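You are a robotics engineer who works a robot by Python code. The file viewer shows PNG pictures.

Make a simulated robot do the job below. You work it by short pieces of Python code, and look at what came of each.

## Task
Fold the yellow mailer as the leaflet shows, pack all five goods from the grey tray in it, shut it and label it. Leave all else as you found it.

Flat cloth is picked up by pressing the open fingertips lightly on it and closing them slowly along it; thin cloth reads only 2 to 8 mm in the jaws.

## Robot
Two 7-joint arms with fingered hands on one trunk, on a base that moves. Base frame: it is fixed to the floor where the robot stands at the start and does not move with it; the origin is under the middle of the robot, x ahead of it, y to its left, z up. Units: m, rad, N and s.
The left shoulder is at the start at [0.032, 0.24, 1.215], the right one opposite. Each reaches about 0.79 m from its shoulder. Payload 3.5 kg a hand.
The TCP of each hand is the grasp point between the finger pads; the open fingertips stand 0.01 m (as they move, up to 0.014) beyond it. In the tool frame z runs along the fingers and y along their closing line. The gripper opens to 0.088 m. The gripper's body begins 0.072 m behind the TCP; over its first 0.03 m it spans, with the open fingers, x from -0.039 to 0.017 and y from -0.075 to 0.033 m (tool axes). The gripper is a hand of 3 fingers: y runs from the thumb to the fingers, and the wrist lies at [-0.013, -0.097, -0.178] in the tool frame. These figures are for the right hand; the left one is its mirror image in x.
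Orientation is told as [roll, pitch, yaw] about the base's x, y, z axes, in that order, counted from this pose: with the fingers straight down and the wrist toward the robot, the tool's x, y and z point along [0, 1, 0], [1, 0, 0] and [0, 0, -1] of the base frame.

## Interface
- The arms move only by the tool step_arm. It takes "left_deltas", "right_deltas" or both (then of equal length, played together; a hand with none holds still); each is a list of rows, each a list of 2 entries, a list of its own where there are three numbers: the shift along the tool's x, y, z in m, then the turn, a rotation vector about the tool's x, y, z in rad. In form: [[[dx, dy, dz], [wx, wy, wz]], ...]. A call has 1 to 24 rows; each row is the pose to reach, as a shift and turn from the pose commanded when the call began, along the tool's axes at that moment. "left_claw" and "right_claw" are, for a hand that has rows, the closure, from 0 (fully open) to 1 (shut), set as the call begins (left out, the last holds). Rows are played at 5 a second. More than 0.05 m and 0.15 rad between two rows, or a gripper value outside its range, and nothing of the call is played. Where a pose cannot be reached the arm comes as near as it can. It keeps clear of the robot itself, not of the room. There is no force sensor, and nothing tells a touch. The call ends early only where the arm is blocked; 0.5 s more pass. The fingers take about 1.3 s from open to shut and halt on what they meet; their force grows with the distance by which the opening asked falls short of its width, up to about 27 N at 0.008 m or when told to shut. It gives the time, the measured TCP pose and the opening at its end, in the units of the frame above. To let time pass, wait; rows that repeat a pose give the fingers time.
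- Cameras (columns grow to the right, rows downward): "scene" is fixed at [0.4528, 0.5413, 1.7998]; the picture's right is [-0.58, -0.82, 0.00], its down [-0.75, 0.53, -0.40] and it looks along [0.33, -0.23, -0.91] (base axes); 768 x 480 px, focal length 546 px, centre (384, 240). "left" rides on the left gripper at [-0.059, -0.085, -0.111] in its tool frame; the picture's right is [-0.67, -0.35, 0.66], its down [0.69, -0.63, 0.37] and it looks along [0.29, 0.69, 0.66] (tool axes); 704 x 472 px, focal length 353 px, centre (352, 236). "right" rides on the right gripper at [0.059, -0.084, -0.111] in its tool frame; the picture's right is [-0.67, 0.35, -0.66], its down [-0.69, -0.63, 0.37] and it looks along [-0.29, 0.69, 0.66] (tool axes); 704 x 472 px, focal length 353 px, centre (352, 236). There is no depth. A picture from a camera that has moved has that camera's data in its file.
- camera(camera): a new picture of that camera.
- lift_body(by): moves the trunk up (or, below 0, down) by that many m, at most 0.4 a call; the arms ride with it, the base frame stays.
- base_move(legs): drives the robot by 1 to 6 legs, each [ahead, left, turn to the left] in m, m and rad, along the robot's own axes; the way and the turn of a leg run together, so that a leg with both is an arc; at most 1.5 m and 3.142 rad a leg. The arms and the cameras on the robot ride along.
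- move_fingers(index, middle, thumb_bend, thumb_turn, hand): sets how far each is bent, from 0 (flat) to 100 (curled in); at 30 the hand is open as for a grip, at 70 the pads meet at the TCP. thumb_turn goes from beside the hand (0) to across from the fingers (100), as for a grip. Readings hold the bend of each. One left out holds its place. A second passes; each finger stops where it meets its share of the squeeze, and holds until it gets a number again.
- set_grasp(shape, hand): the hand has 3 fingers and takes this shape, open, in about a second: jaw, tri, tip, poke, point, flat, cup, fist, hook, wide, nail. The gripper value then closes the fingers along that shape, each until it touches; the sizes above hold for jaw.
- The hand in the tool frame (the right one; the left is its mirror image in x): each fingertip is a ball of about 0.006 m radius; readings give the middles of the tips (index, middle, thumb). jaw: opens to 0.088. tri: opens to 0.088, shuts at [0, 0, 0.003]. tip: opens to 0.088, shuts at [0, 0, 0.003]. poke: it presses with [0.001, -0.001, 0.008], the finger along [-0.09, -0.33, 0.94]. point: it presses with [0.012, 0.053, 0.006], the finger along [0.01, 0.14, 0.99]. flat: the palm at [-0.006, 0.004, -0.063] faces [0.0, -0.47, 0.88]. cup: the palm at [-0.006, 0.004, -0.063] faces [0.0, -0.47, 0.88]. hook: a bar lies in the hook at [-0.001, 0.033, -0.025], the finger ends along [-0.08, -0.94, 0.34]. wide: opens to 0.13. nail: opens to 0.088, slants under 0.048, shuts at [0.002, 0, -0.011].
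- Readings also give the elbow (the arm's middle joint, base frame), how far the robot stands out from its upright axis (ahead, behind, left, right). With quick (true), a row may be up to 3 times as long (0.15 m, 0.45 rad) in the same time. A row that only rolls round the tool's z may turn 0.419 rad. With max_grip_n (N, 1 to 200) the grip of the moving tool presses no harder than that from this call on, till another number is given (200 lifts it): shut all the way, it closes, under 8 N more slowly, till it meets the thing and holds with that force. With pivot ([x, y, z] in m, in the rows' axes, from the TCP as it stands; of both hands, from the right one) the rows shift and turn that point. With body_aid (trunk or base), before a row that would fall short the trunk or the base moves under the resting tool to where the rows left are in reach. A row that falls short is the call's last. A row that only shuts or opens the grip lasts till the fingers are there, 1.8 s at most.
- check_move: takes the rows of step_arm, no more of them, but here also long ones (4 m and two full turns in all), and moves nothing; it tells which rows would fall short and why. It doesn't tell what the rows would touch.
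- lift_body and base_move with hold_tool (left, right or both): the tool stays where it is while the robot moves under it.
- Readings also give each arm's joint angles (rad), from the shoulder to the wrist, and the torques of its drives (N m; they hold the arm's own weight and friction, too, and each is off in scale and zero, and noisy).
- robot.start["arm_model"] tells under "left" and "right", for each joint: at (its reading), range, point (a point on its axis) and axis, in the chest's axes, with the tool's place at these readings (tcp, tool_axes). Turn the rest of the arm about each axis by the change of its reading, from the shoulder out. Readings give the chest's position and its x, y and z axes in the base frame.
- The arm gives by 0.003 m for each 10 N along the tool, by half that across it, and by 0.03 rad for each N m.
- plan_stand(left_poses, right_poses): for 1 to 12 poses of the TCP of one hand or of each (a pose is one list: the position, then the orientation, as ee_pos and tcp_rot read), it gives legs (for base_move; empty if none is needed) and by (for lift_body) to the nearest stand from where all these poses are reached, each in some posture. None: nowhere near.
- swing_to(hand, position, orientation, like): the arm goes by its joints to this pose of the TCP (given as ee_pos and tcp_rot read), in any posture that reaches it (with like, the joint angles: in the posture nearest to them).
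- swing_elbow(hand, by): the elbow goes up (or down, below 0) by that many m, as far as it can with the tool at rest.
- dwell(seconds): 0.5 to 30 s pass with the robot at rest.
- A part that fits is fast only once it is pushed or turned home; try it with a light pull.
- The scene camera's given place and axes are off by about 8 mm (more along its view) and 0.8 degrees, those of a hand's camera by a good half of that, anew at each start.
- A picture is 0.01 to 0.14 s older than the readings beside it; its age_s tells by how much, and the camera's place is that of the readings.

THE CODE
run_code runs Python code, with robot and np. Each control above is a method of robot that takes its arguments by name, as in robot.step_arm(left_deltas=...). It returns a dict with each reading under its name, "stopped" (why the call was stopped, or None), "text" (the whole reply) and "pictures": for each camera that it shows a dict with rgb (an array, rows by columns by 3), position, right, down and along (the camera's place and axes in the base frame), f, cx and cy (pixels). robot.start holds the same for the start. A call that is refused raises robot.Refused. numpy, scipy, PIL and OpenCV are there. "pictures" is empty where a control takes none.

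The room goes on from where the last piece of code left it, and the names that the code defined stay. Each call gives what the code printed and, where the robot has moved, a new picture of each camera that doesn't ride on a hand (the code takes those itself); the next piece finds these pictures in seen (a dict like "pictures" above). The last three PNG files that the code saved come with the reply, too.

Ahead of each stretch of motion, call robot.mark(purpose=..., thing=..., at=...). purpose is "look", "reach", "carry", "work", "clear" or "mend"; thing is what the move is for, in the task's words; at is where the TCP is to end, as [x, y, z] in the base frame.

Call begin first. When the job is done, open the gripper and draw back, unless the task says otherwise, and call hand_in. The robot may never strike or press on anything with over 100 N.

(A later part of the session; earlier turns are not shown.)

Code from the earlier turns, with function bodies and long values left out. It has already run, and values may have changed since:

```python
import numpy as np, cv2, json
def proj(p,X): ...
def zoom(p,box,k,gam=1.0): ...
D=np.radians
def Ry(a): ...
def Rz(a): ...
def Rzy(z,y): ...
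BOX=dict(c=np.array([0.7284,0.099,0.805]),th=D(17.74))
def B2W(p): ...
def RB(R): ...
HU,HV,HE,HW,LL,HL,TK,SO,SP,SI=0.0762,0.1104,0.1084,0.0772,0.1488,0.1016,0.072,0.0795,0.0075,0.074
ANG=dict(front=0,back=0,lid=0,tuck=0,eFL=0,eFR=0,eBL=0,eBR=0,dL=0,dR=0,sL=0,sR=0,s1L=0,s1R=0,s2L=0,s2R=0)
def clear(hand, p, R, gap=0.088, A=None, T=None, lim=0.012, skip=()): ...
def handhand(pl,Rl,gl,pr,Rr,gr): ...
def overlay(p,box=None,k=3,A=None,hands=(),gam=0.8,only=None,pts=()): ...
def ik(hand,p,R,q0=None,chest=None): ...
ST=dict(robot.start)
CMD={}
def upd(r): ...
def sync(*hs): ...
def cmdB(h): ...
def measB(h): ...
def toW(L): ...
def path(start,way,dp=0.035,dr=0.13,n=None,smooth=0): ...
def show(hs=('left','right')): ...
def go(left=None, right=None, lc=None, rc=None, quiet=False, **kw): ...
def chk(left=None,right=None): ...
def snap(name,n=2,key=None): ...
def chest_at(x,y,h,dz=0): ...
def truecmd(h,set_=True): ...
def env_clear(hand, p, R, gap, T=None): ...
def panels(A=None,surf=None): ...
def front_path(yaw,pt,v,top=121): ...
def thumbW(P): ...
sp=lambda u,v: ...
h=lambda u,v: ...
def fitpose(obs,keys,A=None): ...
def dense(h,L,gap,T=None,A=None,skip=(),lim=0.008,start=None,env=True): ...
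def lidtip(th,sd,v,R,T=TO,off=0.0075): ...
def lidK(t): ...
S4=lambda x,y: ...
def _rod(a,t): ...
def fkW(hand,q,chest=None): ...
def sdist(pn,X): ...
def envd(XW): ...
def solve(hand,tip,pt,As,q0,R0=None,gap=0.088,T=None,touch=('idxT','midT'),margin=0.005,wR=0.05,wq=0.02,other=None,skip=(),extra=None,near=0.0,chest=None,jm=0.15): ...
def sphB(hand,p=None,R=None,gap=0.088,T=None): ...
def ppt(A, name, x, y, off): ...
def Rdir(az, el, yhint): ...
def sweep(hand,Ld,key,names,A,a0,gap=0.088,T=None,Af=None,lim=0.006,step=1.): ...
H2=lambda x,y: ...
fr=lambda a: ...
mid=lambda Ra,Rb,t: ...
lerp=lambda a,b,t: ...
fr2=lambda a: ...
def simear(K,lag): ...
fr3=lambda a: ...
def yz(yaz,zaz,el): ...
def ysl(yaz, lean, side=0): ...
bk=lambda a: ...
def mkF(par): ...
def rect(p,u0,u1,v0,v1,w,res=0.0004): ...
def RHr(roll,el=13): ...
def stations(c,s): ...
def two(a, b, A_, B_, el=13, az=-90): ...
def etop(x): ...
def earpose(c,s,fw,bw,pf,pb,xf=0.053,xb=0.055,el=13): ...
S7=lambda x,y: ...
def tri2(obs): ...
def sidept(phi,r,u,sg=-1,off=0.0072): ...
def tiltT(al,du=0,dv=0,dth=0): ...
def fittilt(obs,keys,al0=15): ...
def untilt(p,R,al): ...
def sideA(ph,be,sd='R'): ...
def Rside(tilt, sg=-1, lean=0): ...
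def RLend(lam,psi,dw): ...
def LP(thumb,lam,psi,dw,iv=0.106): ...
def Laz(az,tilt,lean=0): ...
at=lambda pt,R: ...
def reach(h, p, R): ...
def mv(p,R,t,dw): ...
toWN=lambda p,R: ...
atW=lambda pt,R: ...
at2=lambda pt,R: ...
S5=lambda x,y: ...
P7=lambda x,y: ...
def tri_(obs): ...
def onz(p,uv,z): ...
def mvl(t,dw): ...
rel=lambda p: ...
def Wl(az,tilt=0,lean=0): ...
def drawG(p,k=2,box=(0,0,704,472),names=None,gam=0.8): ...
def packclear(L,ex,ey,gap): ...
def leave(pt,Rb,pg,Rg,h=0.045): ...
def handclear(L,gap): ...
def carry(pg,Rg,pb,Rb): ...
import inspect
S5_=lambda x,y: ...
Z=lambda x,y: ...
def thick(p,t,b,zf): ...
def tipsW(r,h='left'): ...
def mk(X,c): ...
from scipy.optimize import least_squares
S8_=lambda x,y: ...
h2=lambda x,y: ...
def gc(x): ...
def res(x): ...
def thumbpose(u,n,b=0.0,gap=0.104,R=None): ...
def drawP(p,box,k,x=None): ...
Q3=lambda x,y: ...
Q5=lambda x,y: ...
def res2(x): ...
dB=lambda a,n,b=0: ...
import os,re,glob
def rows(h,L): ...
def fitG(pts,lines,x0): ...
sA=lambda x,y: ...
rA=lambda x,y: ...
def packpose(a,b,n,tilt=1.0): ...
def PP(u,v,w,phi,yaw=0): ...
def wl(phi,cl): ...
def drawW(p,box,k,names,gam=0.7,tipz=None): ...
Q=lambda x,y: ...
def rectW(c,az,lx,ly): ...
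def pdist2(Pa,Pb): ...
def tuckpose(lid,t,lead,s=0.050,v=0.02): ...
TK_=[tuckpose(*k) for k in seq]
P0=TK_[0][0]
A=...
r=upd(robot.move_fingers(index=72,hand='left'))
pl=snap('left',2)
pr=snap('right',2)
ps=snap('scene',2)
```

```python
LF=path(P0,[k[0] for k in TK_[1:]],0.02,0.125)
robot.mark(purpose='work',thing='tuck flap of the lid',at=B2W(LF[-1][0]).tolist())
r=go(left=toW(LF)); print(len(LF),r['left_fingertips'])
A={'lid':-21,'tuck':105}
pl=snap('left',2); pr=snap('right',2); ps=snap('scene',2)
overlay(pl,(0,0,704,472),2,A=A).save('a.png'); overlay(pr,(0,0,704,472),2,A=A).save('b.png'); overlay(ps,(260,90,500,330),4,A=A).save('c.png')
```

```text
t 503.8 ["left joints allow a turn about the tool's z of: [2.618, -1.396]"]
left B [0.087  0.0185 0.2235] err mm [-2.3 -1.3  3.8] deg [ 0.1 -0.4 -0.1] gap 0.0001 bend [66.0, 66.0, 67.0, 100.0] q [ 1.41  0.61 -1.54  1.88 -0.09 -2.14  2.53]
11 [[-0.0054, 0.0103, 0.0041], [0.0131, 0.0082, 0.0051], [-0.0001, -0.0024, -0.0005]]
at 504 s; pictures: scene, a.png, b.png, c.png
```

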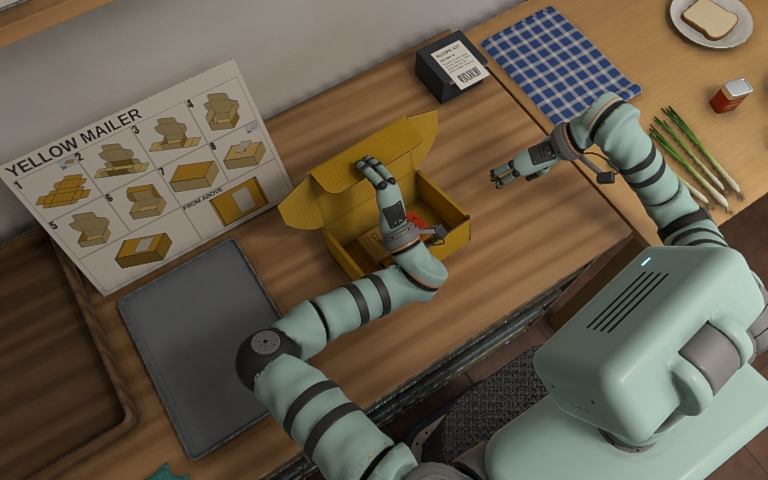

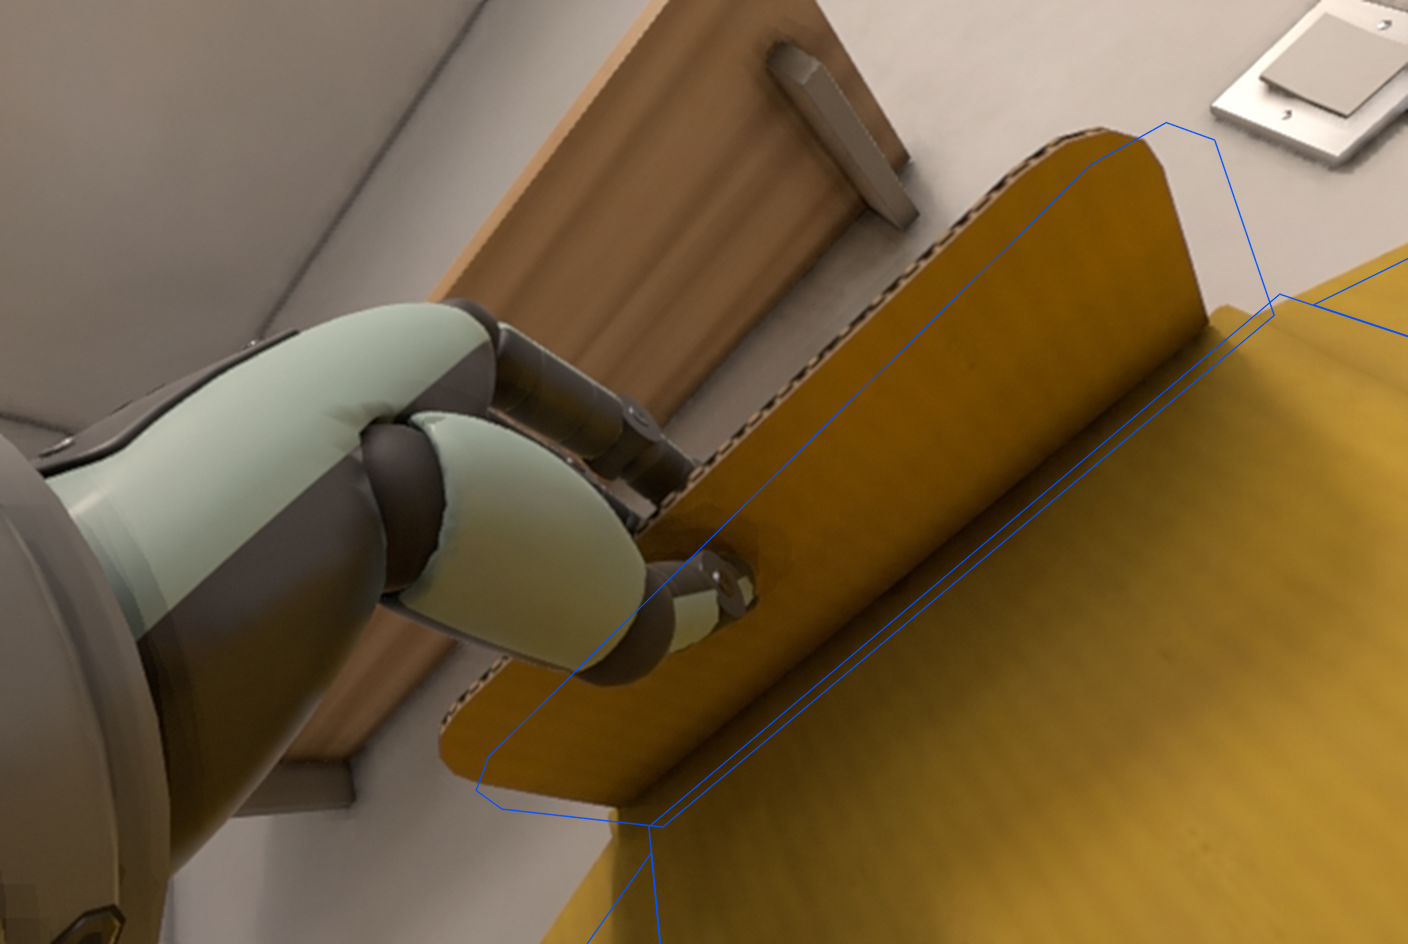

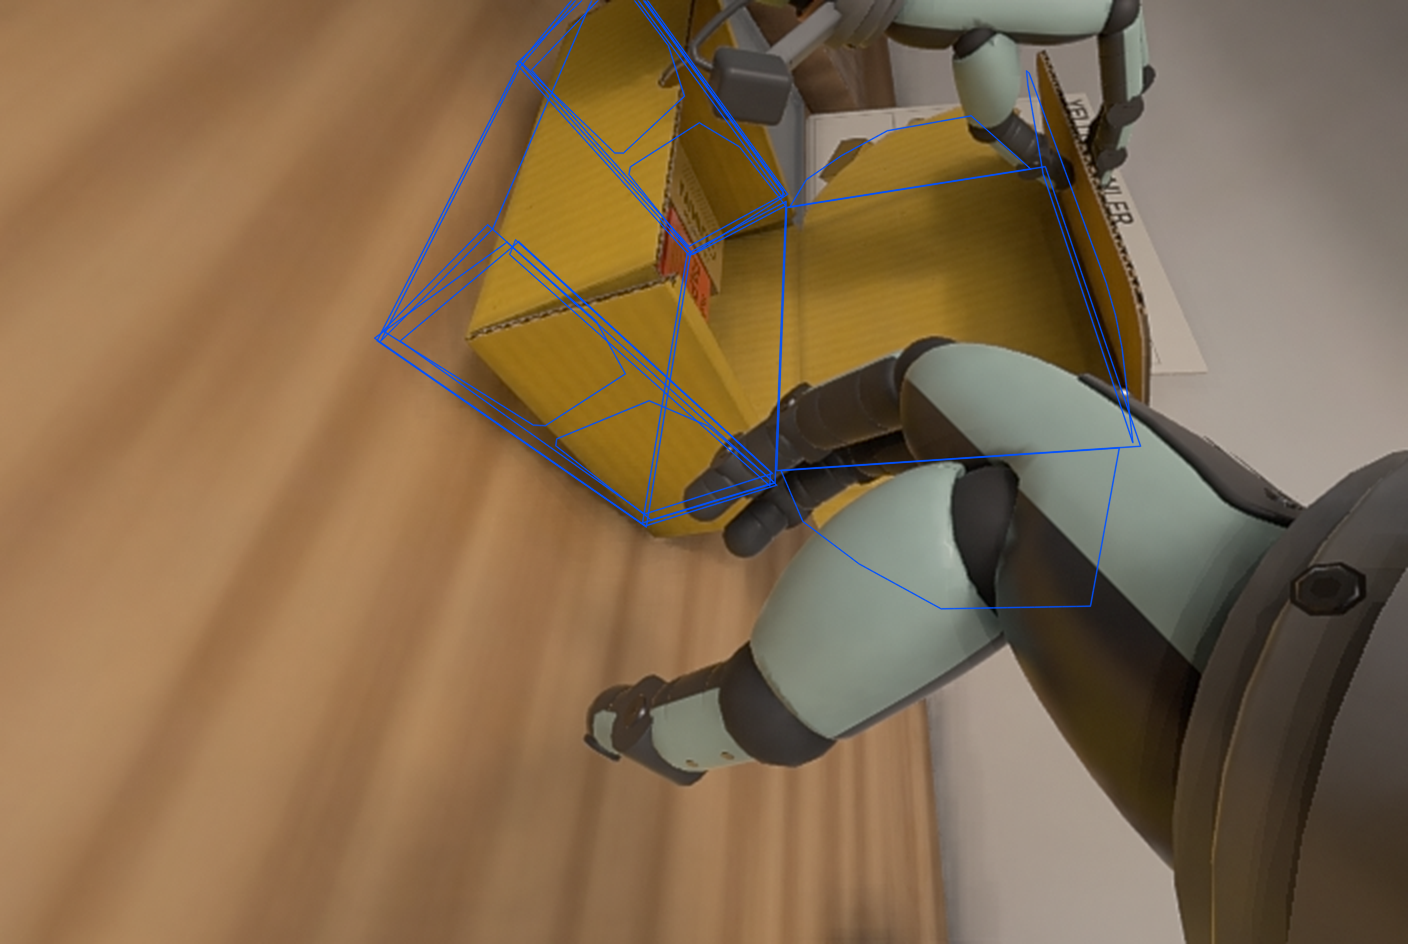

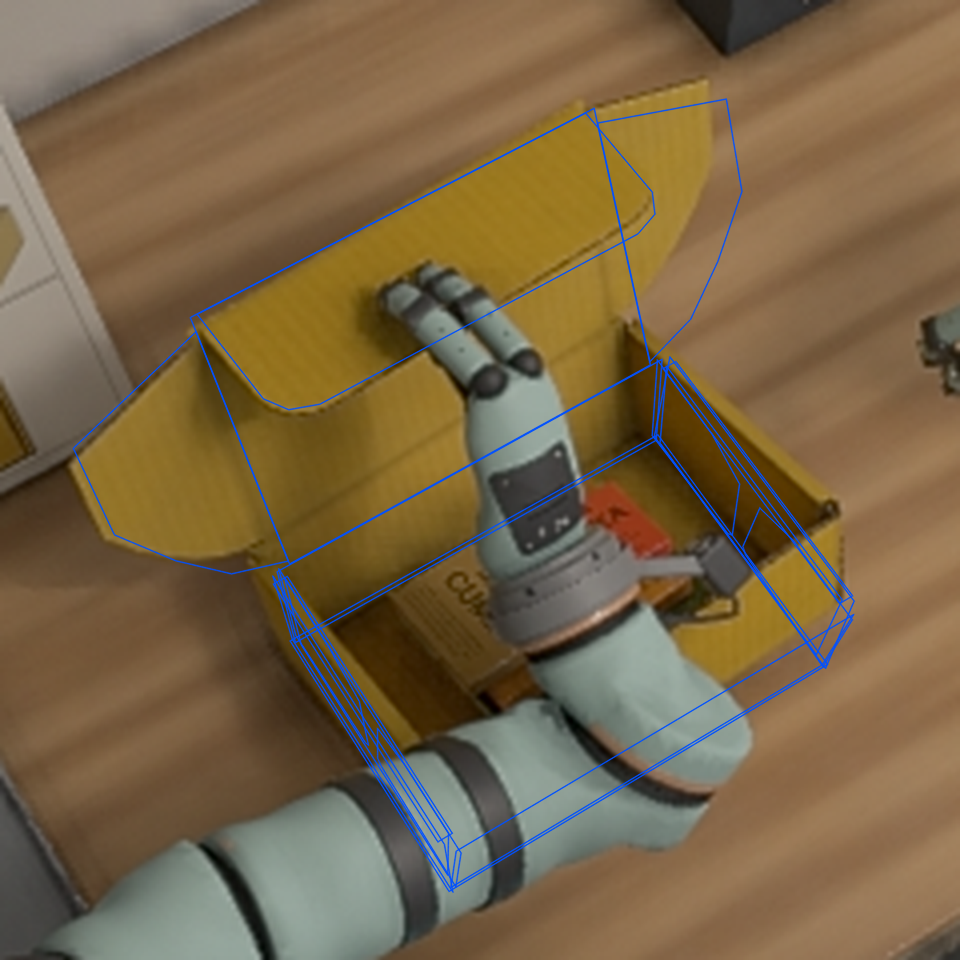

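```python
sB=lambda x,y:(260+x/4-0.5,90+y/4-0.5)
ob=[(pr,'base',(-0.0762,-0.1104),h2(468,337)),(pr,'base',(0.0762,-0.1104),h2(655,534)),(pr,'sR',(0.0795,-0.077),h2(668,281)),(pr,'lid',(0,HL),h2(803,228)),
(ps,'dR',(0.068,0.117),sB(707,80)),(ps,'dL',(0.068,0.117),sB(70,462)),(ps,'dL',(0.068,0.065),sB(104,535)),(ps,'lid',(LL,-HL),sB(582,102)),(ps,'sR',(0.0795,-0.077),sB(836,508)),(ps,'base',(-0.0762,-0.1104),sB(842,598)),
(pl,'tuck',(0,-0.098),h2(1207,325)),(pl,'tuck',(0,0.098),h2(620,806)),(pl,'tuck',(0.056,-0.096),h2(1163,172)),(pl,'tuck',(0.056,0.096),h2(457,773))]
piv=np.array([0.0762,0,-0.0018])
def tf(x,X):
    return (Rz(D(x[2]))@(Ry(D(x[3]))@(X-piv)+piv))+[x[0],x[1],0]
def f_t(x):
    P=panels({'lid':x[4],'tuck':x[5],'back':x[6]}); o=[]
    for p,n,(a,b),q in ob: o+=list((proj(p,B2W(tf(x,P[n]['o']+P[n]['d']*a+P[n]['e']*b)))-q)*(0.4 if p is pl else 1))
    return np.array(o+[(x[6]-86.8)*0.3])
s_=least_squares(f_t,[0,0,1,15,0,100,86.8]); XT=s_.x; print(XT.round(4),s_.fun.round(1))
q=panels({'lid':XT[4],'tuck':XT[5],'back':XT[6]})['tuck']; Rt_=Rz(D(XT[2]))@Ry(D(XT[3])); pm,Rm=measB('left')
Xt=Rt_.T@(pm-tf(XT,q['o'])); print('TCP on tuck',Xt@q['d'],Xt@q['e'],Xt@q['n'])
```

```text
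[ 0.0037 -0.0022  3.4722 14.6479  4.657  90.8876 86.2252] [ 1.2  0.8  3.3 -0.4 -0.6 -1.  -3.   0.1 -1.4  0.3  0.2  0.8  0.4  0.8 -0.5  0.4 -1.1 -0.8 -2.4  1.6  4.4  1.6  1.1  3.8 -0.7 -4.   1.1  2.2 -0.2]
TCP on tuck 0.05194586606171796 0.015669845640611853 0.002750016807843536
at 504 s; pictures: none, as the robot has not moved
```

```python
def tuckframe(beta,t,lid=XT[4]):
    x=XT.copy(); x[3]=beta; q=panels({'lid':lid,'tuck':t,'back':XT[6]})['tuck']; Rt_=Rz(D(x[2]))@Ry(D(beta))
    return tf(x,q['o']),Rt_@np.stack([q['d'],q['e'],q['n']],1)
o0,F0=tuckframe(XT[3],XT[5]); c0=cmdB('left'); pr_=F0.T@(c0[0]-o0); Rr_=F0.T@c0[1]
Ln=[]
for beta,t,dz in [(13,90,0.0003),(10.5,88,0.001),(8,85,0.0015),(5.5,81,0.002),(3.2,77,0.002),(1.4,73,0.002),(0.2,69,0.002),(-0.7,66,0.002)]:
    o1,F1=tuckframe(beta,t); Ln.append((o1+F1@pr_+[0,0,dz],F1@Rr_))
print([l[0].round(3).tolist() for l in Ln])
robot.mark(purpose='mend',thing='yellow mailer',at=B2W(Ln[-1][0]).tolist())
r=go(left=toW(Ln)); print(r['left_fingertips'])
pl=snap('left',2); pr=snap('right',2); ps=snap('scene',2)
A={'lid':4,'tuck':66}
overlay(pr,(0,0,704,472),2,A=A).save('b.png'); overlay(ps,(260,90,500,330),4,A=A).save('c.png')
```

```text
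[[0.083, 0.02, 0.221], [0.073, 0.019, 0.223], [0.064, 0.018, 0.226], [0.054, 0.018, 0.229], [0.045, 0.017, 0.231], [0.038, 0.017, 0.234], [0.034, 0.017, 0.236], [0.031, 0.016, 0.238]]
t 505.9 ["left joints allow a turn about the tool's z of: [2.443, -1.396]"]
left B [0.0305 0.0144 0.2412] err mm [-0.4 -2.   3.3] deg [ 0.1 -0.  -0.3] gap 0.0001 bend [67.0, 67.0, 67.0, 100.0] q [ 1.35  0.61 -1.4   2.17  0.12 -2.29  2.37]
[[-0.0051, 0.0089, 0.003], [0.0121, 0.0068, 0.0044], [-0.0002, -0.0032, 0.0004]]
at 506 s; pictures: scene, b.png, c.png
```

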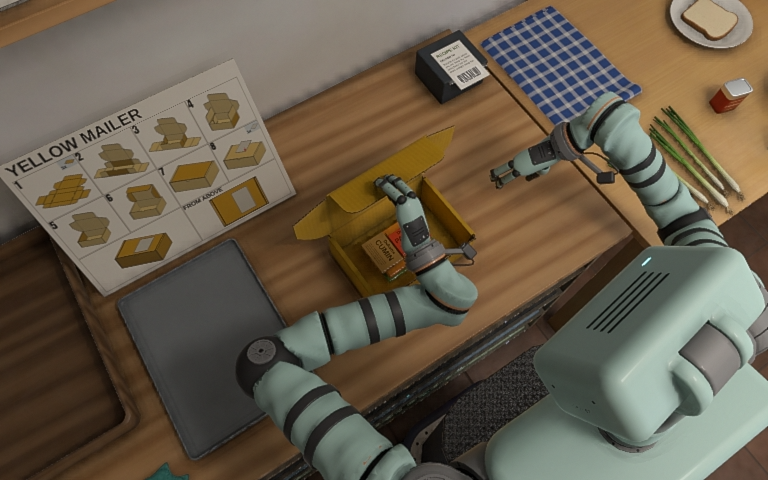

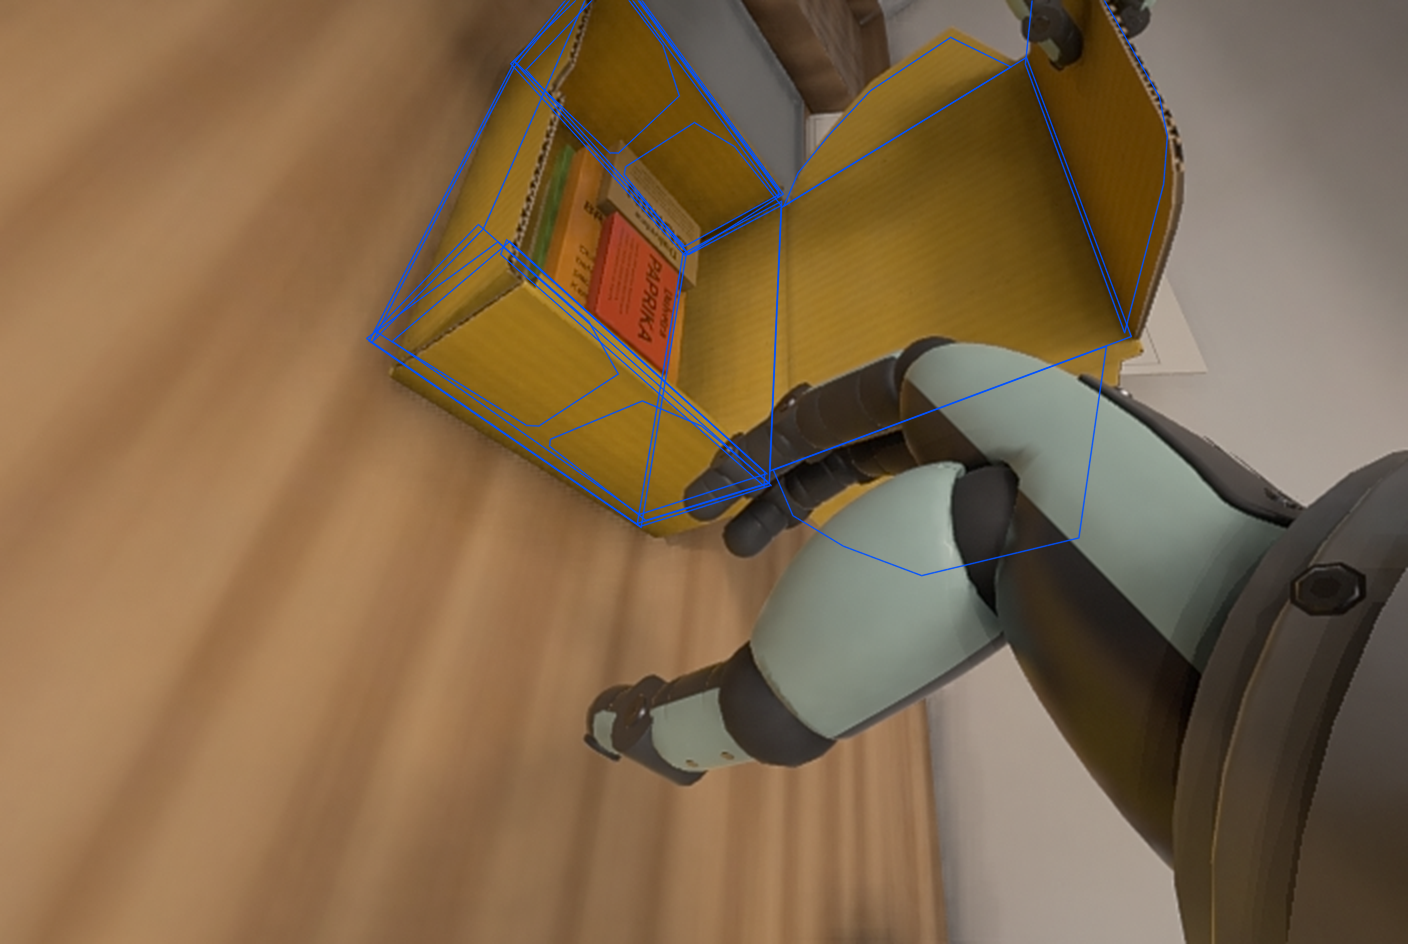

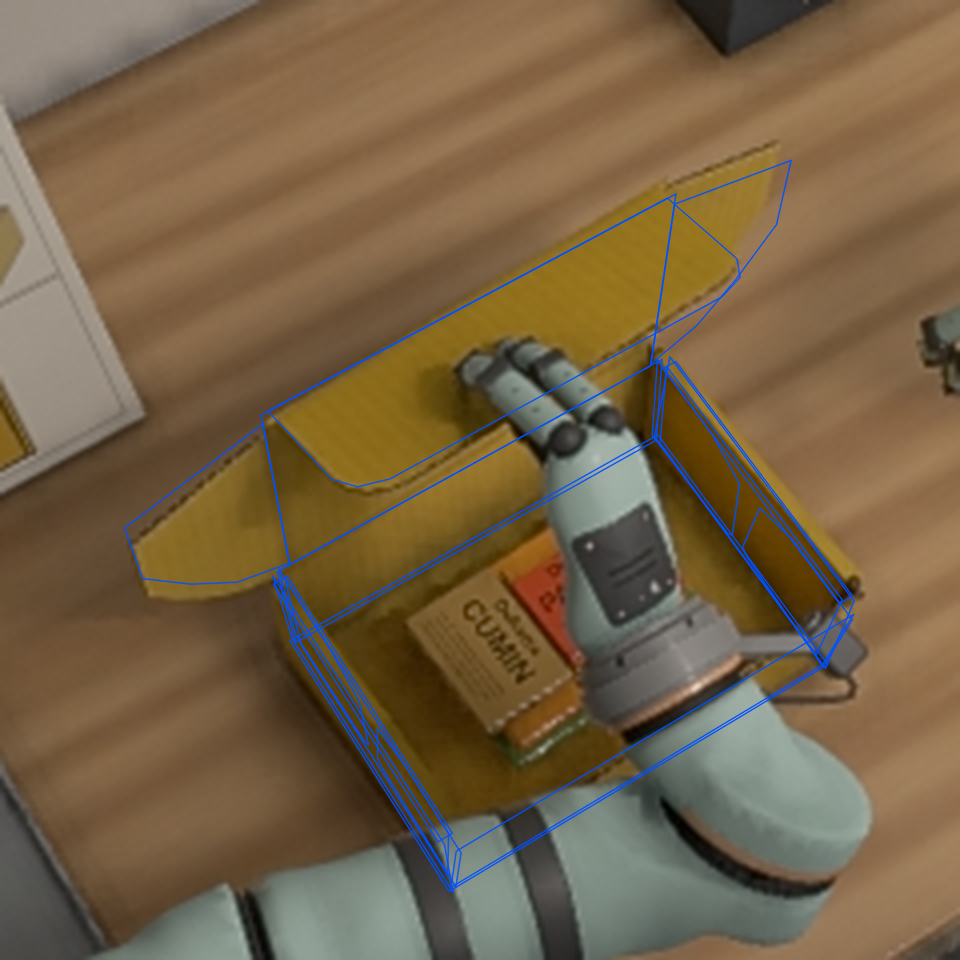

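```python
ob=[(pr,'base',(-0.0762,-0.1104),h2(392,371)),(pr,'base',(0.0762,-0.1104),h2(660,533)),(pr,'sR',(0.0795,-0.077),h2(527,283)),(pr,'lid',(0,HL),h2(788,203)),(pr,'lid',(LL,-HL),h2(1140,349)),(pr,'dL',(0.068,0.117),h2(953,30)),
(ps,'dR',(0.068,0.117),sB(777,146)),(ps,'dL',(0.068,0.117),sB(133,545)),(ps,'dL',(0.068,0.065),sB(149,597)),(ps,'lid',(LL,-HL),sB(665,184)),(ps,'sR',(0.0795,-0.077),sB(857,584)),(ps,'tuck',(0.072,0.078),sB(385,489)),(ps,'tuck',(0.067,-0.09),sB(738,272))]
s_=least_squares(f_t,[0,0,3,0,4,66,86.8]); print(s_.x.round(4),s_.fun.round(1))
ANG['tuck']=66; ANG['lid']=4
fitpose(ob,['lid','tuck','dR','dL']); print(BOX,ANG)
overlay(ps,(260,90,500,330),4).save('c.png'); overlay(pr,(0,0,704,472),2).save('b.png')
```

```text
[ 0.0065 -0.0017  2.8794  0.036   2.3668 69.1454 88.5955] [ 1.   0.4 -0.9  1.2 -1.  -1.2 -3.3  1.2 -1.4 -0.1 -2.4 -0.1 -1.  -0.1 -1.2 -1.1 -0.8 -1.5 -0.7 -0.1 -1.7 -1.7  3.2 -0.6 -1.1 -0.3  0.5]
{'lid': 4.8, 'tuck': 69.2, 'dR': -1.8, 'dL': 0.8, 'du': 5.7, 'dv': -2.1, 'dth': 3.0} res [-0.1  0.3 -1.4  1.1 -1.5 -0.9 -3.7  2.9 -1.3  0.2 -4.1 -0.9 -0.5  0.4 -0.8 -0.8 -0.7 -1.7 -0.6 -0.2 -1.6 -1.9  3.7 -0.2 -1.  -0. ]
bench frame [0.2219 0.4231 0.0018] 2.051240041005426
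{'c': array([0.7769, 0.2737, 0.8034]), 'th': np.float64(-0.013199107535711817)} {'front': 84.7, 'back': 86.8, 'lid': 4.8, 'tuck': 69.2, 'eFL': 90, 'eFR': 90, 'eBL': 90, 'eBR': 90, 'dL': 0.8, 'dR': -1.8, 'sL': 88, 'sR': 88, 's1L': 92, 's1R': 92, 's2L': 90, 's2R': 90}
at 506 s; pictures: c.png, b.png
```

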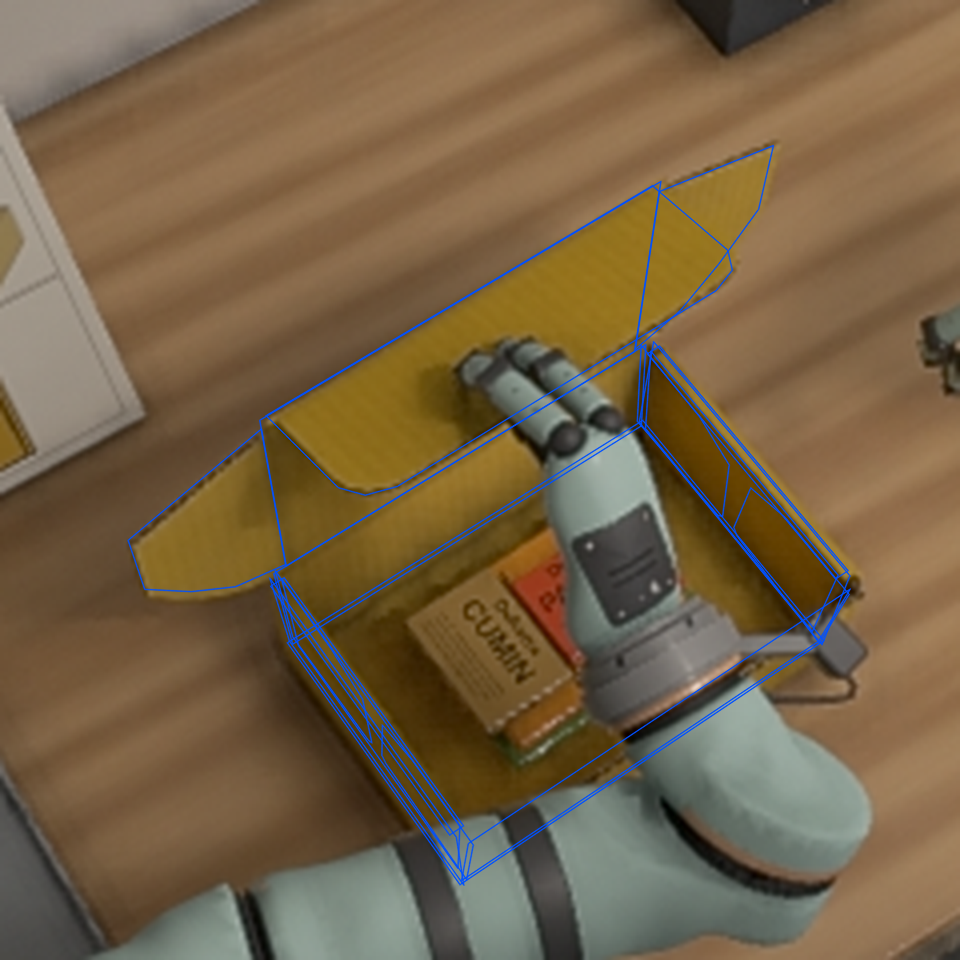

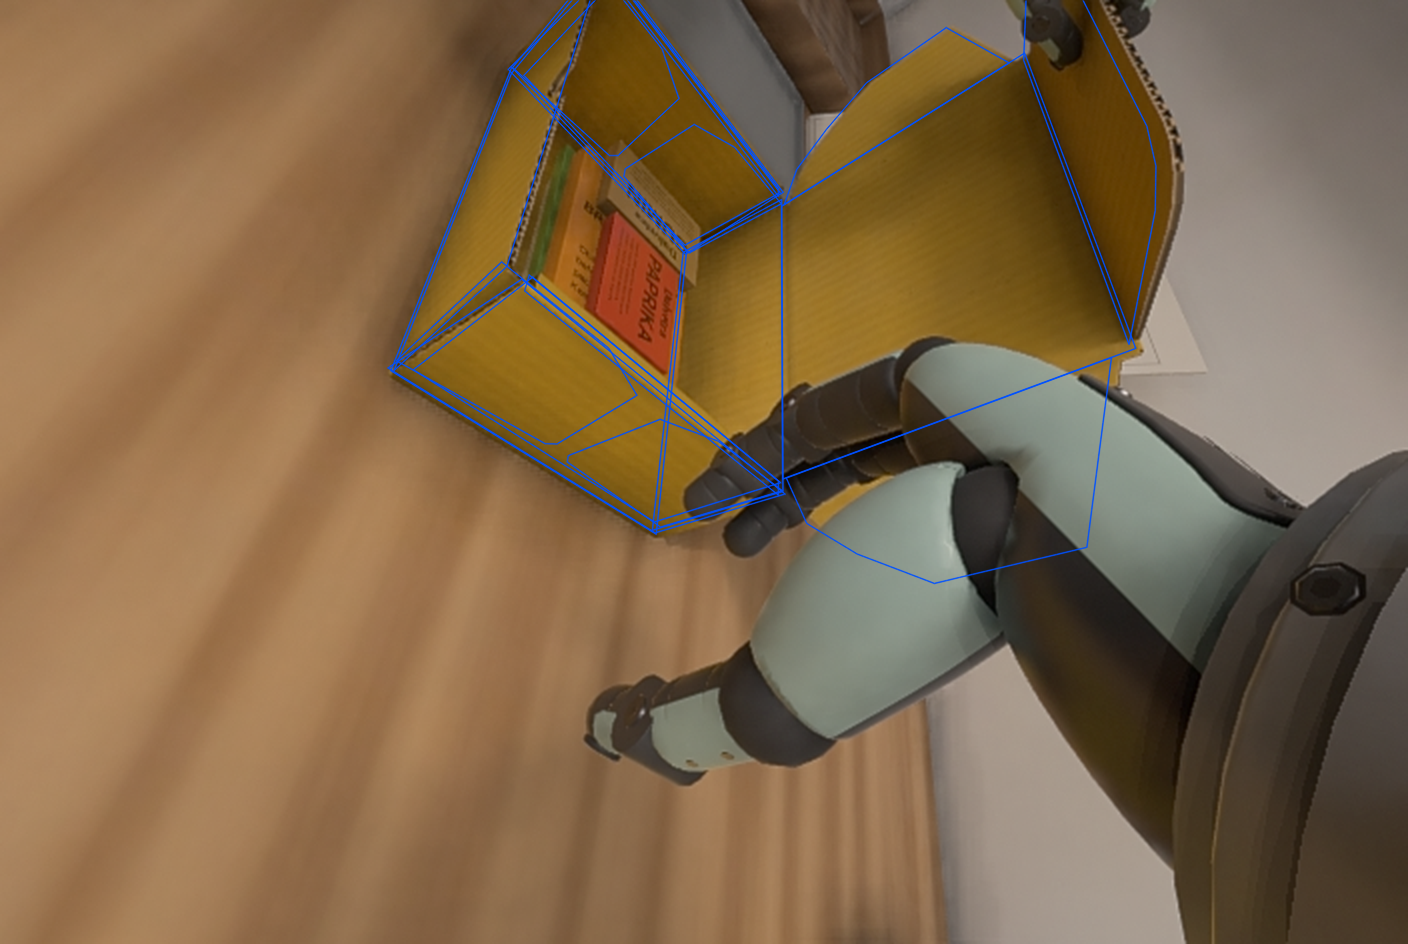

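```python
def Rflap(sg,ah,gam):
    zh=np.array([np.sin(D(ah)),-sg*np.cos(D(ah)),0]); y=np.array([np.cos(D(ah)),sg*np.sin(D(ah)),0])
    return Rzy(zh*np.cos(D(gam))-np.array([0,0,np.sin(D(gam))]),y)
def flappose(sg,a,lid,ah,gam,x=0.052,y=0.101,tuck=58):
    A={'lid':lid,'dL':a,'dR':a,'tuck':tuck}; q=panels(A)['dL' if sg>0 else 'dR']; X=q['o']+q['d']*x+q['e']*y-q['n']*0.0012
    R=Rflap(sg,ah,gam); return (X-R@np.array([0,0.0005,0.003]),R),A
SEQ=[(0,4.8,16,28),(9,4.8,24,28),(19,4.8,30,28),(30,4.5,36,28),(42,4.2,42,28),(54,4,47,28),(66,4,52,28),(78,4,57,28),(89,4,61,28),(98,4.5,64,28),(100,11,65,25),(100,19,65,22),(100,27,65,18),(100,35,65,14),(100,43,65,11),(100,51,65,8)]
qs={h:np.array(ST[h+'_joint angles']) for h in ('left','right')}
for k in SEQ:
    o=[]; PS={}
    for h,sg in (('left',1),('right',-1)):
        (p,R),A=flappose(sg,*k); PS[h]=(p,R)
        qs[h],e_,pts_=ik(h,B2W(p),RB(R),qs[h]); c=clear(h,p,R,0.003,A=A,lim=0.02,skip=('base',))
        o.append((p.round(3).tolist() if sg>0 else '',round(e_*1000,1),qs[h].round(1).tolist(),round(pts_[3][2],2),c if sg>0 else '',env_clear(h,B2W(p),RB(R),0.003)))
    print(k[:2],*o,handhand(*PS['left'],0.003,*PS['right'],0.003))
```

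```text
(0, 4.8) ([0.076, 0.156, 0.178], 0.0, [1.2, 1.4, -1.1, 2.1, 0.5, -0.5, 2.6], np.float64(1.11), {'dL': ('midT', 0)}, {}) ('', 0.0, [0.6, 0.2, 0.3, 2.0, 1.2, -1.7, 1.3], np.float64(0.85), '', {}) ('thuT', 'thuT', 292)
(9, 4.8) ([0.068, 0.155, 0.178], 0.0, [1.1, 1.4, -1.1, 2.2, 0.5, -0.8, 2.8], np.float64(1.1), {'dL': ('midT', 1)}, {}) ('', 0.0, [0.6, 0.1, 0.2, 2.1, 1.0, -1.7, 1.4], np.float64(0.84), '', {}) ('thuT', 'thuT', 289)
(19, 4.8) ([0.059, 0.153, 0.177], 0.0, [1.1, 1.3, -1.0, 2.3, 0.5, -1.0, 2.9], np.float64(1.09), {'dL': ('thuT', 1)}, {}) ('', 0.0, [0.6, 0.0, 0.2, 2.2, 0.9, -1.7, 1.5], np.float64(0.84), '', {}) ('thuT', 'thuT', 283)
(30, 4.5) ([0.05, 0.148, 0.177], 0.0, [1.0, 1.2, -0.9, 2.3, 0.6, -1.3, 3.0], np.float64(1.06), {'dL': ('thuT', 1)}, {}) ('', 0.0, [0.5, -0.0, 0.1, 2.2, 0.7, -1.7, 1.6], np.float64(0.83), '', {}) ('cam', 'cam', 259)
(42, 4.2) ([0.042, 0.142, 0.177], 0.0, [0.8, 1.0, -0.7, 2.4, 0.6, -1.6, 3.0], np.float64(1.0), {'dL': ('thuT', 1)}, {}) ('', 0.0, [0.5, -0.1, 0.1, 2.3, 0.5, -1.7, 1.6], np.float64(0.83), '', {}) ('cam', 'cam', 221)
(54, 4) ([0.035, 0.133, 0.177], 0.0, [0.8, 0.9, -0.7, 2.4, 0.6, -1.9, 3.0], np.float64(0.95), {'dL': ('thuT', 1)}, {}) ('', 0.0, [0.5, -0.2, -0.0, 2.3, 0.3, -1.7, 1.7], np.float64(0.83), '', {}) ('cam', 'cam', 184)
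(66, 4) ([0.029, 0.124, 0.177], 0.0, [0.7, 0.7, -0.6, 2.4, 0.6, -2.1, 3.0], np.float64(0.91), {'dL': ('thuT', 0)}, {}) ('', 0.0, [0.4, -0.2, -0.1, 2.3, 0.2, -1.7, 1.8], np.float64(0.83), '', {}) ('cam', 'cam', 145)
(78, 4) ([0.026, 0.113, 0.177], 0.0, [0.7, 0.5, -0.6, 2.3, 0.5, -2.2, 3.0], np.float64(0.89), {'dL': ('thuT', 0)}, {}) ('', 0.0, [0.4, -0.2, -0.2, 2.3, -0.0, -1.7, 1.9], np.float64(0.83), '', {}) ('cam', 'cam', 104)
(89, 4) ([0.025, 0.103, 0.177], 0.0, [0.7, 0.4, -0.6, 2.3, 0.4, -2.3, 3.0], np.float64(0.87), {'dL': ('thu', -1)}, {}) ('', 0.0, [0.4, -0.3, -0.3, 2.3, -0.2, -1.7, 1.9], np.float64(0.83), '', {}) ('cam', 'cam', 68)
(98, 4.5) ([0.024, 0.095, 0.177], 0.0, [0.7, 0.3, -0.6, 2.3, 0.4, -2.4, 3.0], np.float64(0.86), {'dL': ('thu', -2)}, {}) ('', 0.0, [0.4, -0.3, -0.3, 2.2, -0.3, -1.7, 2.0], np.float64(0.83), '', {}) ('cam', 'cam', 41)
(100, 11) ([0.013, 0.093, 0.17], 0.0, [0.7, 0.3, -0.7, 2.3, 0.2, -2.3, 3.0], np.float64(0.85), {'dL': ('thu', -2)}, {}) ('', 0.0, [0.4, -0.3, -0.4, 2.3, -0.3, -1.6, 2.1], np.float64(0.83), '', {}) ('cam', 'cam', 39)
(100, 19) ([0.001, 0.093, 0.16], 0.0, [0.6, 0.3, -0.7, 2.3, 0.1, -2.2, 3.0], np.float64(0.84), {'dL': ('thu', -2)}, {}) ('', 0.0, [0.3, -0.2, -0.4, 2.3, -0.4, -1.5, 2.1], np.float64(0.82), '', {}) ('cam', 'cam', 43)
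(100, 27) ([-0.01, 0.093, 0.148], 0.0, [0.5, 0.3, -0.8, 2.3, -0.1, -2.1, 3.0], np.float64(0.83), {'dL': ('thu', -2)}, {}) ('', 0.0, [0.2, -0.1, -0.5, 2.3, -0.4, -1.4, 2.2], np.float64(0.81), '', {}) ('cam', 'cam', 50)
(100, 35) ([-0.019, 0.093, 0.135], 0.0, [0.4, 0.3, -0.8, 2.3, -0.3, -1.9, 3.0], np.float64(0.82), {'dL': ('thu', -2)}, {}) ('', 0.0, [0.1, -0.1, -0.5, 2.3, -0.5, -1.3, 2.3], np.float64(0.81), '', {}) ('cam', 'cam', 55)
(100, 43) ([-0.026, 0.093, 0.121], 0.0, [0.3, 0.3, -0.8, 2.3, -0.4, -1.8, 3.0], np.float64(0.82), {'dL': ('thu', -2)}, {}) ('', 0.0, [0.1, -0.0, -0.6, 2.3, -0.6, -1.2, 2.5], np.float64(0.81), '', {}) ('cam', 'cam', 59)
(100, 51) ([-0.032, 0.093, 0.106], 0.0, [0.2, 0.2, -0.8, 2.2, -0.6, -1.6, 3.0], np.float64(0.81), {'eFL': ('mid', 16), 'dL': ('thu', -2), 'sL': ('mid', 13), 's1L': ('mid', 14), 's2L': ('mid', 12)}, {}) ('', 0.0, [0.0, 0.0, -0.6, 2.2, -0.8, -1.1, 2.6], np.float64(0.81), '', {}) ('cam', 'cam', 63)
at 506 s; pictures: none, as the robot has not moved
```

```python
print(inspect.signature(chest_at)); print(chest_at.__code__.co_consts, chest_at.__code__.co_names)
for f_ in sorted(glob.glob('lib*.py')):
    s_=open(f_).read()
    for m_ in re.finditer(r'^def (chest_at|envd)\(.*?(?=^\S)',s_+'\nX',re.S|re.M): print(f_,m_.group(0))
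print(ST['chest position'],robot.start['chest position'],robot.start['chest axes'],ST['left_elbow'],ST['right_elbow'])
```

```text
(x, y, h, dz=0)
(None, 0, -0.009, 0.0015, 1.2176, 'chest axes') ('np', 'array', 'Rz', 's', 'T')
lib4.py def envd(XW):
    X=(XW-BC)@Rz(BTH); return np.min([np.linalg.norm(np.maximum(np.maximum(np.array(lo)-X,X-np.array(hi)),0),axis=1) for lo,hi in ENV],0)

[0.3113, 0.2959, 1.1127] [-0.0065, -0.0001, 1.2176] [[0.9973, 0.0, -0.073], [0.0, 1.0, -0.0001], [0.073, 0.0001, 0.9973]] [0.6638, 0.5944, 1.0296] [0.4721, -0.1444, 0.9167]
at 506 s; pictures: none, as the robot has not moved
```

```python
bx,by,bh=ST['robot x, y, heading']
CH0=(np.array(ST['chest position']),np.array(ST['chest axes']).T)
CH1=(np.array([bx,by,0])+Rz(bh)@np.array(robot.start['chest position']),Rz(bh)@np.array(robot.start['chest axes']).T)
def armclr(pts):
    S=np.array([pts[3]+(pts[5]-pts[3])*t for t in np.linspace(0,1,8)]); return round(float(envd(S).min()-0.048)*1000)
for nm,CH in (('low',CH0),('high',CH1)):
  for h,sg in (('left',1),('right',-1)):
    q=np.array([0.55,0.5,0,2.0,1.2,-1.7,1.3]); out=[]
    for k in SEQ[::3]:
        (p,R),A=flappose(sg,*k); q,e_,pts_=ik(h,B2W(p),RB(R),q,chest=CH)
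        out.append((round(e_*1000),q.round(1).tolist(),pts_[3].round(2).tolist(),armclr(pts_)))
    print(nm,h,*out,sep='\n   ')
```

```text
low
   left
   (0, [0.6, 0.3, 0.1, 2.1, 1.2, -1.5, 1.5], [0.52, 0.61, 0.85], 27)
   (0, [0.5, 0.1, 0.0, 2.3, 0.6, -1.7, 1.8], [0.48, 0.54, 0.83], 35)
   (0, [0.4, -0.1, -0.2, 2.4, 0.1, -1.8, 2.0], [0.46, 0.49, 0.82], 49)
   (0, [0.5, -0.2, -0.4, 2.2, -0.2, -1.8, 2.2], [0.46, 0.45, 0.83], 54)
   (0, [0.3, -0.0, -0.6, 2.3, -0.4, -1.6, 2.5], [0.41, 0.5, 0.81], 73)
   (0, [0.1, 0.1, -0.7, 2.2, -0.7, -1.4, 2.9], [0.37, 0.56, 0.81], 61)
low
   right
   (0, [0.6, 0.3, 0.1, 2.0, 1.2, -1.5, 1.4], [0.5, -0.04, 0.86], 25)
   (0, [0.5, 0.1, 0.1, 2.2, 0.7, -1.6, 1.7], [0.47, 0.03, 0.83], 30)
   (0, [0.5, -0.1, -0.2, 2.3, 0.2, -1.7, 2.0], [0.45, 0.08, 0.82], 44)
   (0, [0.5, -0.2, -0.4, 2.2, -0.2, -1.8, 2.2], [0.45, 0.12, 0.83], 51)
   (0, [0.3, -0.0, -0.5, 2.3, -0.4, -1.6, 2.4], [0.39, 0.08, 0.81], 71)
   (0, [0.1, 0.2, -0.7, 2.2, -0.7, -1.3, 2.8], [0.34, 0.03, 0.8], 59)
high
   left
   (0, [0.4, 0.2, 0.1, 1.8, 1.1, -1.2, 1.1], [0.45, 0.59, 0.94], 128)
   (0, [0.2, -0.1, 0.1, 2.0, 0.5, -1.2, 1.3], [0.4, 0.49, 0.92], 136)
   (0, [0.1, -0.4, -0.1, 2.1, -0.1, -1.0, 1.5], [0.36, 0.42, 0.94], 159)
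   (0, [0.1, -0.4, -0.3, 2.0, -0.6, -1.1, 2.0], [0.35, 0.41, 0.94], 161)
   (0, [-0.1, -0.3, -0.4, 2.0, -0.8, -0.9, 2.3], [0.3, 0.44, 0.93], 138)
   (0, [-0.1, -0.1, -0.5, 1.8, -1.3, -0.8, 3.0], [0.29, 0.49, 0.92], 73)
high
   right
   (0, [0.4, 0.2, 0.1, 1.7, 1.2, -1.2, 1.0], [0.44, -0.01, 0.95], 127)
   (0, [0.3, -0.1, 0.1, 2.0, 0.6, -1.2, 1.2], [0.39, 0.08, 0.93], 131)
   (0, [0.1, -0.4, -0.0, 2.0, 0.0, -1.0, 1.4], [0.35, 0.17, 0.94], 155)
   (0, [0.1, -0.4, -0.2, 2.0, -0.5, -1.1, 1.9], [0.35, 0.17, 0.94], 159)
   (0, [-0.1, -0.3, -0.3, 2.0, -0.8, -0.8, 2.2], [0.29, 0.16, 0.93], 137)
   (0, [-0.2, -0.2, -0.4, 1.8, -1.2, -0.6, 2.8], [0.27, 0.11, 0.92], 72)
at 506 s; pictures: none, as the robot has not moved
```

```python
SEQ=[(0,4.8,16,40),(9,4.8,23,40),(19,4.8,29,40),(30,4.5,35,40),(42,4.2,41,40),(54,4,46,40),(66,4,51,40),(78,4,56,40),(89,4,60,40),(98,4.5,63,39),(100,11,64,36),(100,19,64,32),(100,27,64,28),(100,35,64,24),(100,43,64,21),(100,50,64,18)]
FP={h:[flappose(sg,*k) for k in SEQ] for h,sg in (('left',1),('right',-1))}
cl=cmdB('left'); cr_=cmdB('right'); print(cl[0],cr_[0])
def appr(h):
    p,R=FP[h][0][0]; return [(p-R[:,2]*0.048,R),(p-R[:,2]*0.02,R),(p,R)]
aL=appr('left'); aR=appr('right')
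wl_=[(cl[0]-cl[1][:,2]*0.03+[0,0.008,0],cl[1]),(np.array([-0.03,0.09,0.25]),mid(cl[1],aL[0][1],0.35)),(np.array([0.0,0.18,0.225]),mid(cl[1],aL[0][1],0.7)),(np.array([0.04,0.205,0.212]),mid(cl[1],aL[0][1],0.93))]+aL[:2]
wr_=[(np.array([0.0,-0.22,0.175]),mid(cr_[1],aR[0][1],0.55)),(np.array([0.04,-0.208,0.205]),mid(cr_[1],aR[0][1],0.9))]+aR[:2]
n_=max(len(path(cl,wl_,0.035,0.135)),len(path(cr_,wr_,0.035,0.135)))
AL=path(cl,wl_,0.035,0.135,n=n_,smooth=1); AR=path(cr_,wr_,0.035,0.135,n=n_,smooth=1); print(n_)
for a_,b_ in zip(AL,AR): print(a_[0].round(3),clear('left',*a_,0.04,A={'tuck':58},lim=0.015,skip=('base',)),b_[0].round(3),clear('right',*b_,0.04,A={'tuck':58},lim=0.015,skip=('base',)))
for i in range(0,len(SEQ),3): print(SEQ[i],clear('left',*FP['left'][i][0],0.003,A=FP['left'][i][1],lim=0.015,skip=('base',)),handhand(*FP['left'][i][0],0.003,*FP['right'][i][0],0.003))
print(chk(left=toW(AL[1::2]+[k[0] for k in FP['left']]),right=toW(AR[1::2]+[k[0] for k in FP['right']])))
```

```text
[0.026  0.0172 0.2379] [-0.0486 -0.219   0.13  ]
14
[0.003 0.028 0.245] {'tuck': ('midT', 3)} [-0.042 -0.219  0.136] {}
[-0.009  0.042  0.248] {'tuck': ('midT', 8)} [-0.035 -0.219  0.142] {}
[-0.016  0.057  0.248] {'tuck': ('midT', 10)} [-0.028 -0.219  0.149] {}
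[-0.022  0.072  0.249] {'tuck': ('midT', 14)} [-0.022 -0.22   0.155] {}
[-0.026  0.088  0.249] {} [-0.015 -0.22   0.161] {}
[-0.024  0.108  0.245] {} [-0.008 -0.22   0.167] {}
[-0.017  0.129  0.239] {} [-0.001 -0.219  0.174] {}
[-0.01   0.15   0.233] {} [ 0.007 -0.218  0.18 ] {}
[-0.001  0.17   0.227] {} [ 0.015 -0.215  0.186] {}
[0.01  0.185 0.222] {} [ 0.024 -0.213  0.193] {}
[0.024 0.195 0.217] {} [ 0.033 -0.21   0.199] {}
[0.041 0.199 0.213] {} [ 0.045 -0.204  0.205] {}
[0.06  0.19  0.206] {} [ 0.06  -0.191  0.204] {}
[0.072 0.17  0.191] {} [ 0.072 -0.17   0.191] {'dR': ('idxT', 15)}
(0, 4.8, 16, 40) {'dL': ('midT', 0)} ('thuT', 'thuT', 292)
(30, 4.5, 35, 40) {'dL': ('thuT', 1)} ('cam', 'cam', 222)
(66, 4, 51, 40) {'dL': ('thuT', 0)} ('cam', 'cam', 116)
(98, 4.5, 63, 39) {'dL': ('thu', -1)} ('cam', 'cam', 23)
(100, 27, 64, 28) {'dL': ('thu', -2)} ('cam', 'cam', 37)
(100, 50, 64, 18) {'dL': ('thu', -2)} ('cam', 'cam', 54)
left hand would fall short: row 3, 4, 5, 6, 7 (row 3: joint 4 at its end (1 is at the shoulder); short by 0.033 m and 0.227 rad; another posture of the arm reaches the last pose; with body_aid the robot looks for a place from which the rows are in reach)
left fingertips at the last pose, as now bent (base frame): [[0.755, 0.372, 0.917], [0.75, 0.372, 0.899], [0.745, 0.364, 0.913]]
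right fingertips at the last pose, as now bent (base frame): [[0.762, 0.155, 0.914], [0.757, 0.151, 0.9], [0.733, 0.209, 0.909]]
at 506 s; pictures: scene
```

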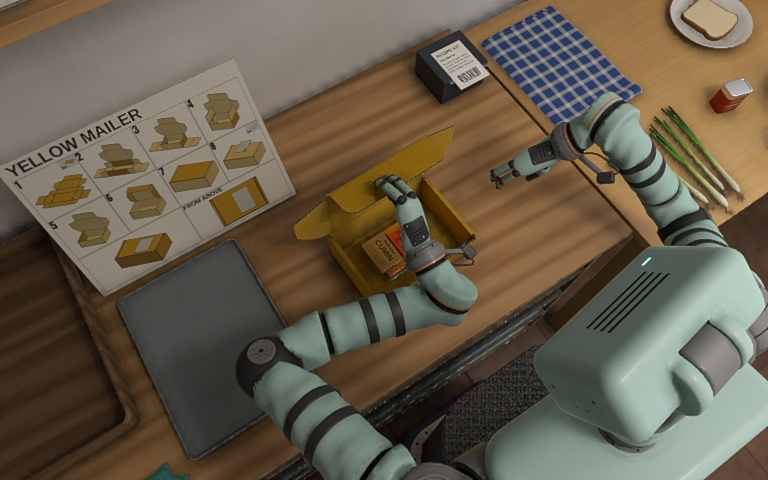

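```python
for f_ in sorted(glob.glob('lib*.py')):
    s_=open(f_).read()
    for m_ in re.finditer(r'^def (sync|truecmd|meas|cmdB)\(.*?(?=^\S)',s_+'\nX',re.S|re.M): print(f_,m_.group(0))
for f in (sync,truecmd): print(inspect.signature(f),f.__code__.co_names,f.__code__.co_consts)
for dz in (0.05,0.07,0.1):
    t=dz/0.105; CH=(CH0[0]*(1-t)+CH1[0]*t, mid(CH0[1],CH1[1],t)); q=np.array(ST['left_joint angles']); o=[]
    for p,R in AL+[k[0] for k in FP['left']]:
        q,e_,pts_=ik('left',B2W(p),RB(R),q,chest=CH); o.append((np.linalg.norm(pts_[5]-pts_[1]),q[3],q[6],e_))
    o=np.array(o); print(dz,o[:,0].min().round(3),o[:,1].max().round(2),o[:,2].max().round(2),o[:,3].max().round(4))
```

```text
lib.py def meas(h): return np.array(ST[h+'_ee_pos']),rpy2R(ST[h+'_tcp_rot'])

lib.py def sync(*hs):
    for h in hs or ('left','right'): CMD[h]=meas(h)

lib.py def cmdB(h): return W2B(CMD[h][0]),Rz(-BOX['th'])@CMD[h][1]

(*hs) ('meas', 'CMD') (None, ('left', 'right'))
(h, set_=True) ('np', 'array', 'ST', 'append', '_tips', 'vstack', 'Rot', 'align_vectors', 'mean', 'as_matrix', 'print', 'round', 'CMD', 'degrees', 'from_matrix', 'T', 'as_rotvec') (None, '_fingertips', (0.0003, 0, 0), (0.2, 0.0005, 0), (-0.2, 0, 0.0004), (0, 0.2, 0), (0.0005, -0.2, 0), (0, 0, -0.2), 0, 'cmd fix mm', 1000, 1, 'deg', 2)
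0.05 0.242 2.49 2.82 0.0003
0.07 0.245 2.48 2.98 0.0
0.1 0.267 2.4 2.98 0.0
at 506 s; pictures: none, as the robot has not moved
```

```python
robot.mark(purpose='clear',thing='tuck flap of the lid',at=(CMD['left'][0]+[-0.06,0,0]).tolist())
c0=CMD['left']
r=go(left=[(c0[0]+[0,0,0.004],c0[1]),(c0[0]+[0,0,0.007],c0[1]),(c0[0]+[-0.002,0,0.009],c0[1])],lc=1-0.05/0.13,max_grip_n=200); print(r['left_fingertips'])
if r['left_finger_gap']>0.025:
    r=upd(robot.base_move(legs=[[-0.06,0,0]],hold_tool='right')); print(r['stopped'],r['robot x, y, heading'],r['left_fingertips'])
    sync(); truecmd('left'); truecmd('right'); show(['left','right']) if False else None
    print(cmdB('left')[0],cmdB('right')[0])
pl=snap('left',2); pr=snap('right',2); ps=snap('scene',2)
overlay(ps,(260,90,500,330),4,A={'tuck':55}).save('c.png'); overlay(pr,(0,0,704,472),2,A={'tuck':55}).save('b.png')
```

```text
t 506.9 ["left joints allow a turn about the tool's z of: [2.443, -1.396]"]
left B [0.0245 0.0173 0.2487] err mm [0.5 0.1 1.8] deg [ 0.1  0.1 -0. ] gap 0.0217 bend [58.0, 57.0, 61.0, 100.0] q [ 1.35  0.62 -1.38  2.18  0.14 -2.29  2.35]
[[-0.0047, 0.0179, 0.0041], [0.0134, 0.0192, 0.0032], [0.0001, -0.014, 0.0016]]
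at 507 s; pictures: scene, c.png, b.png
```

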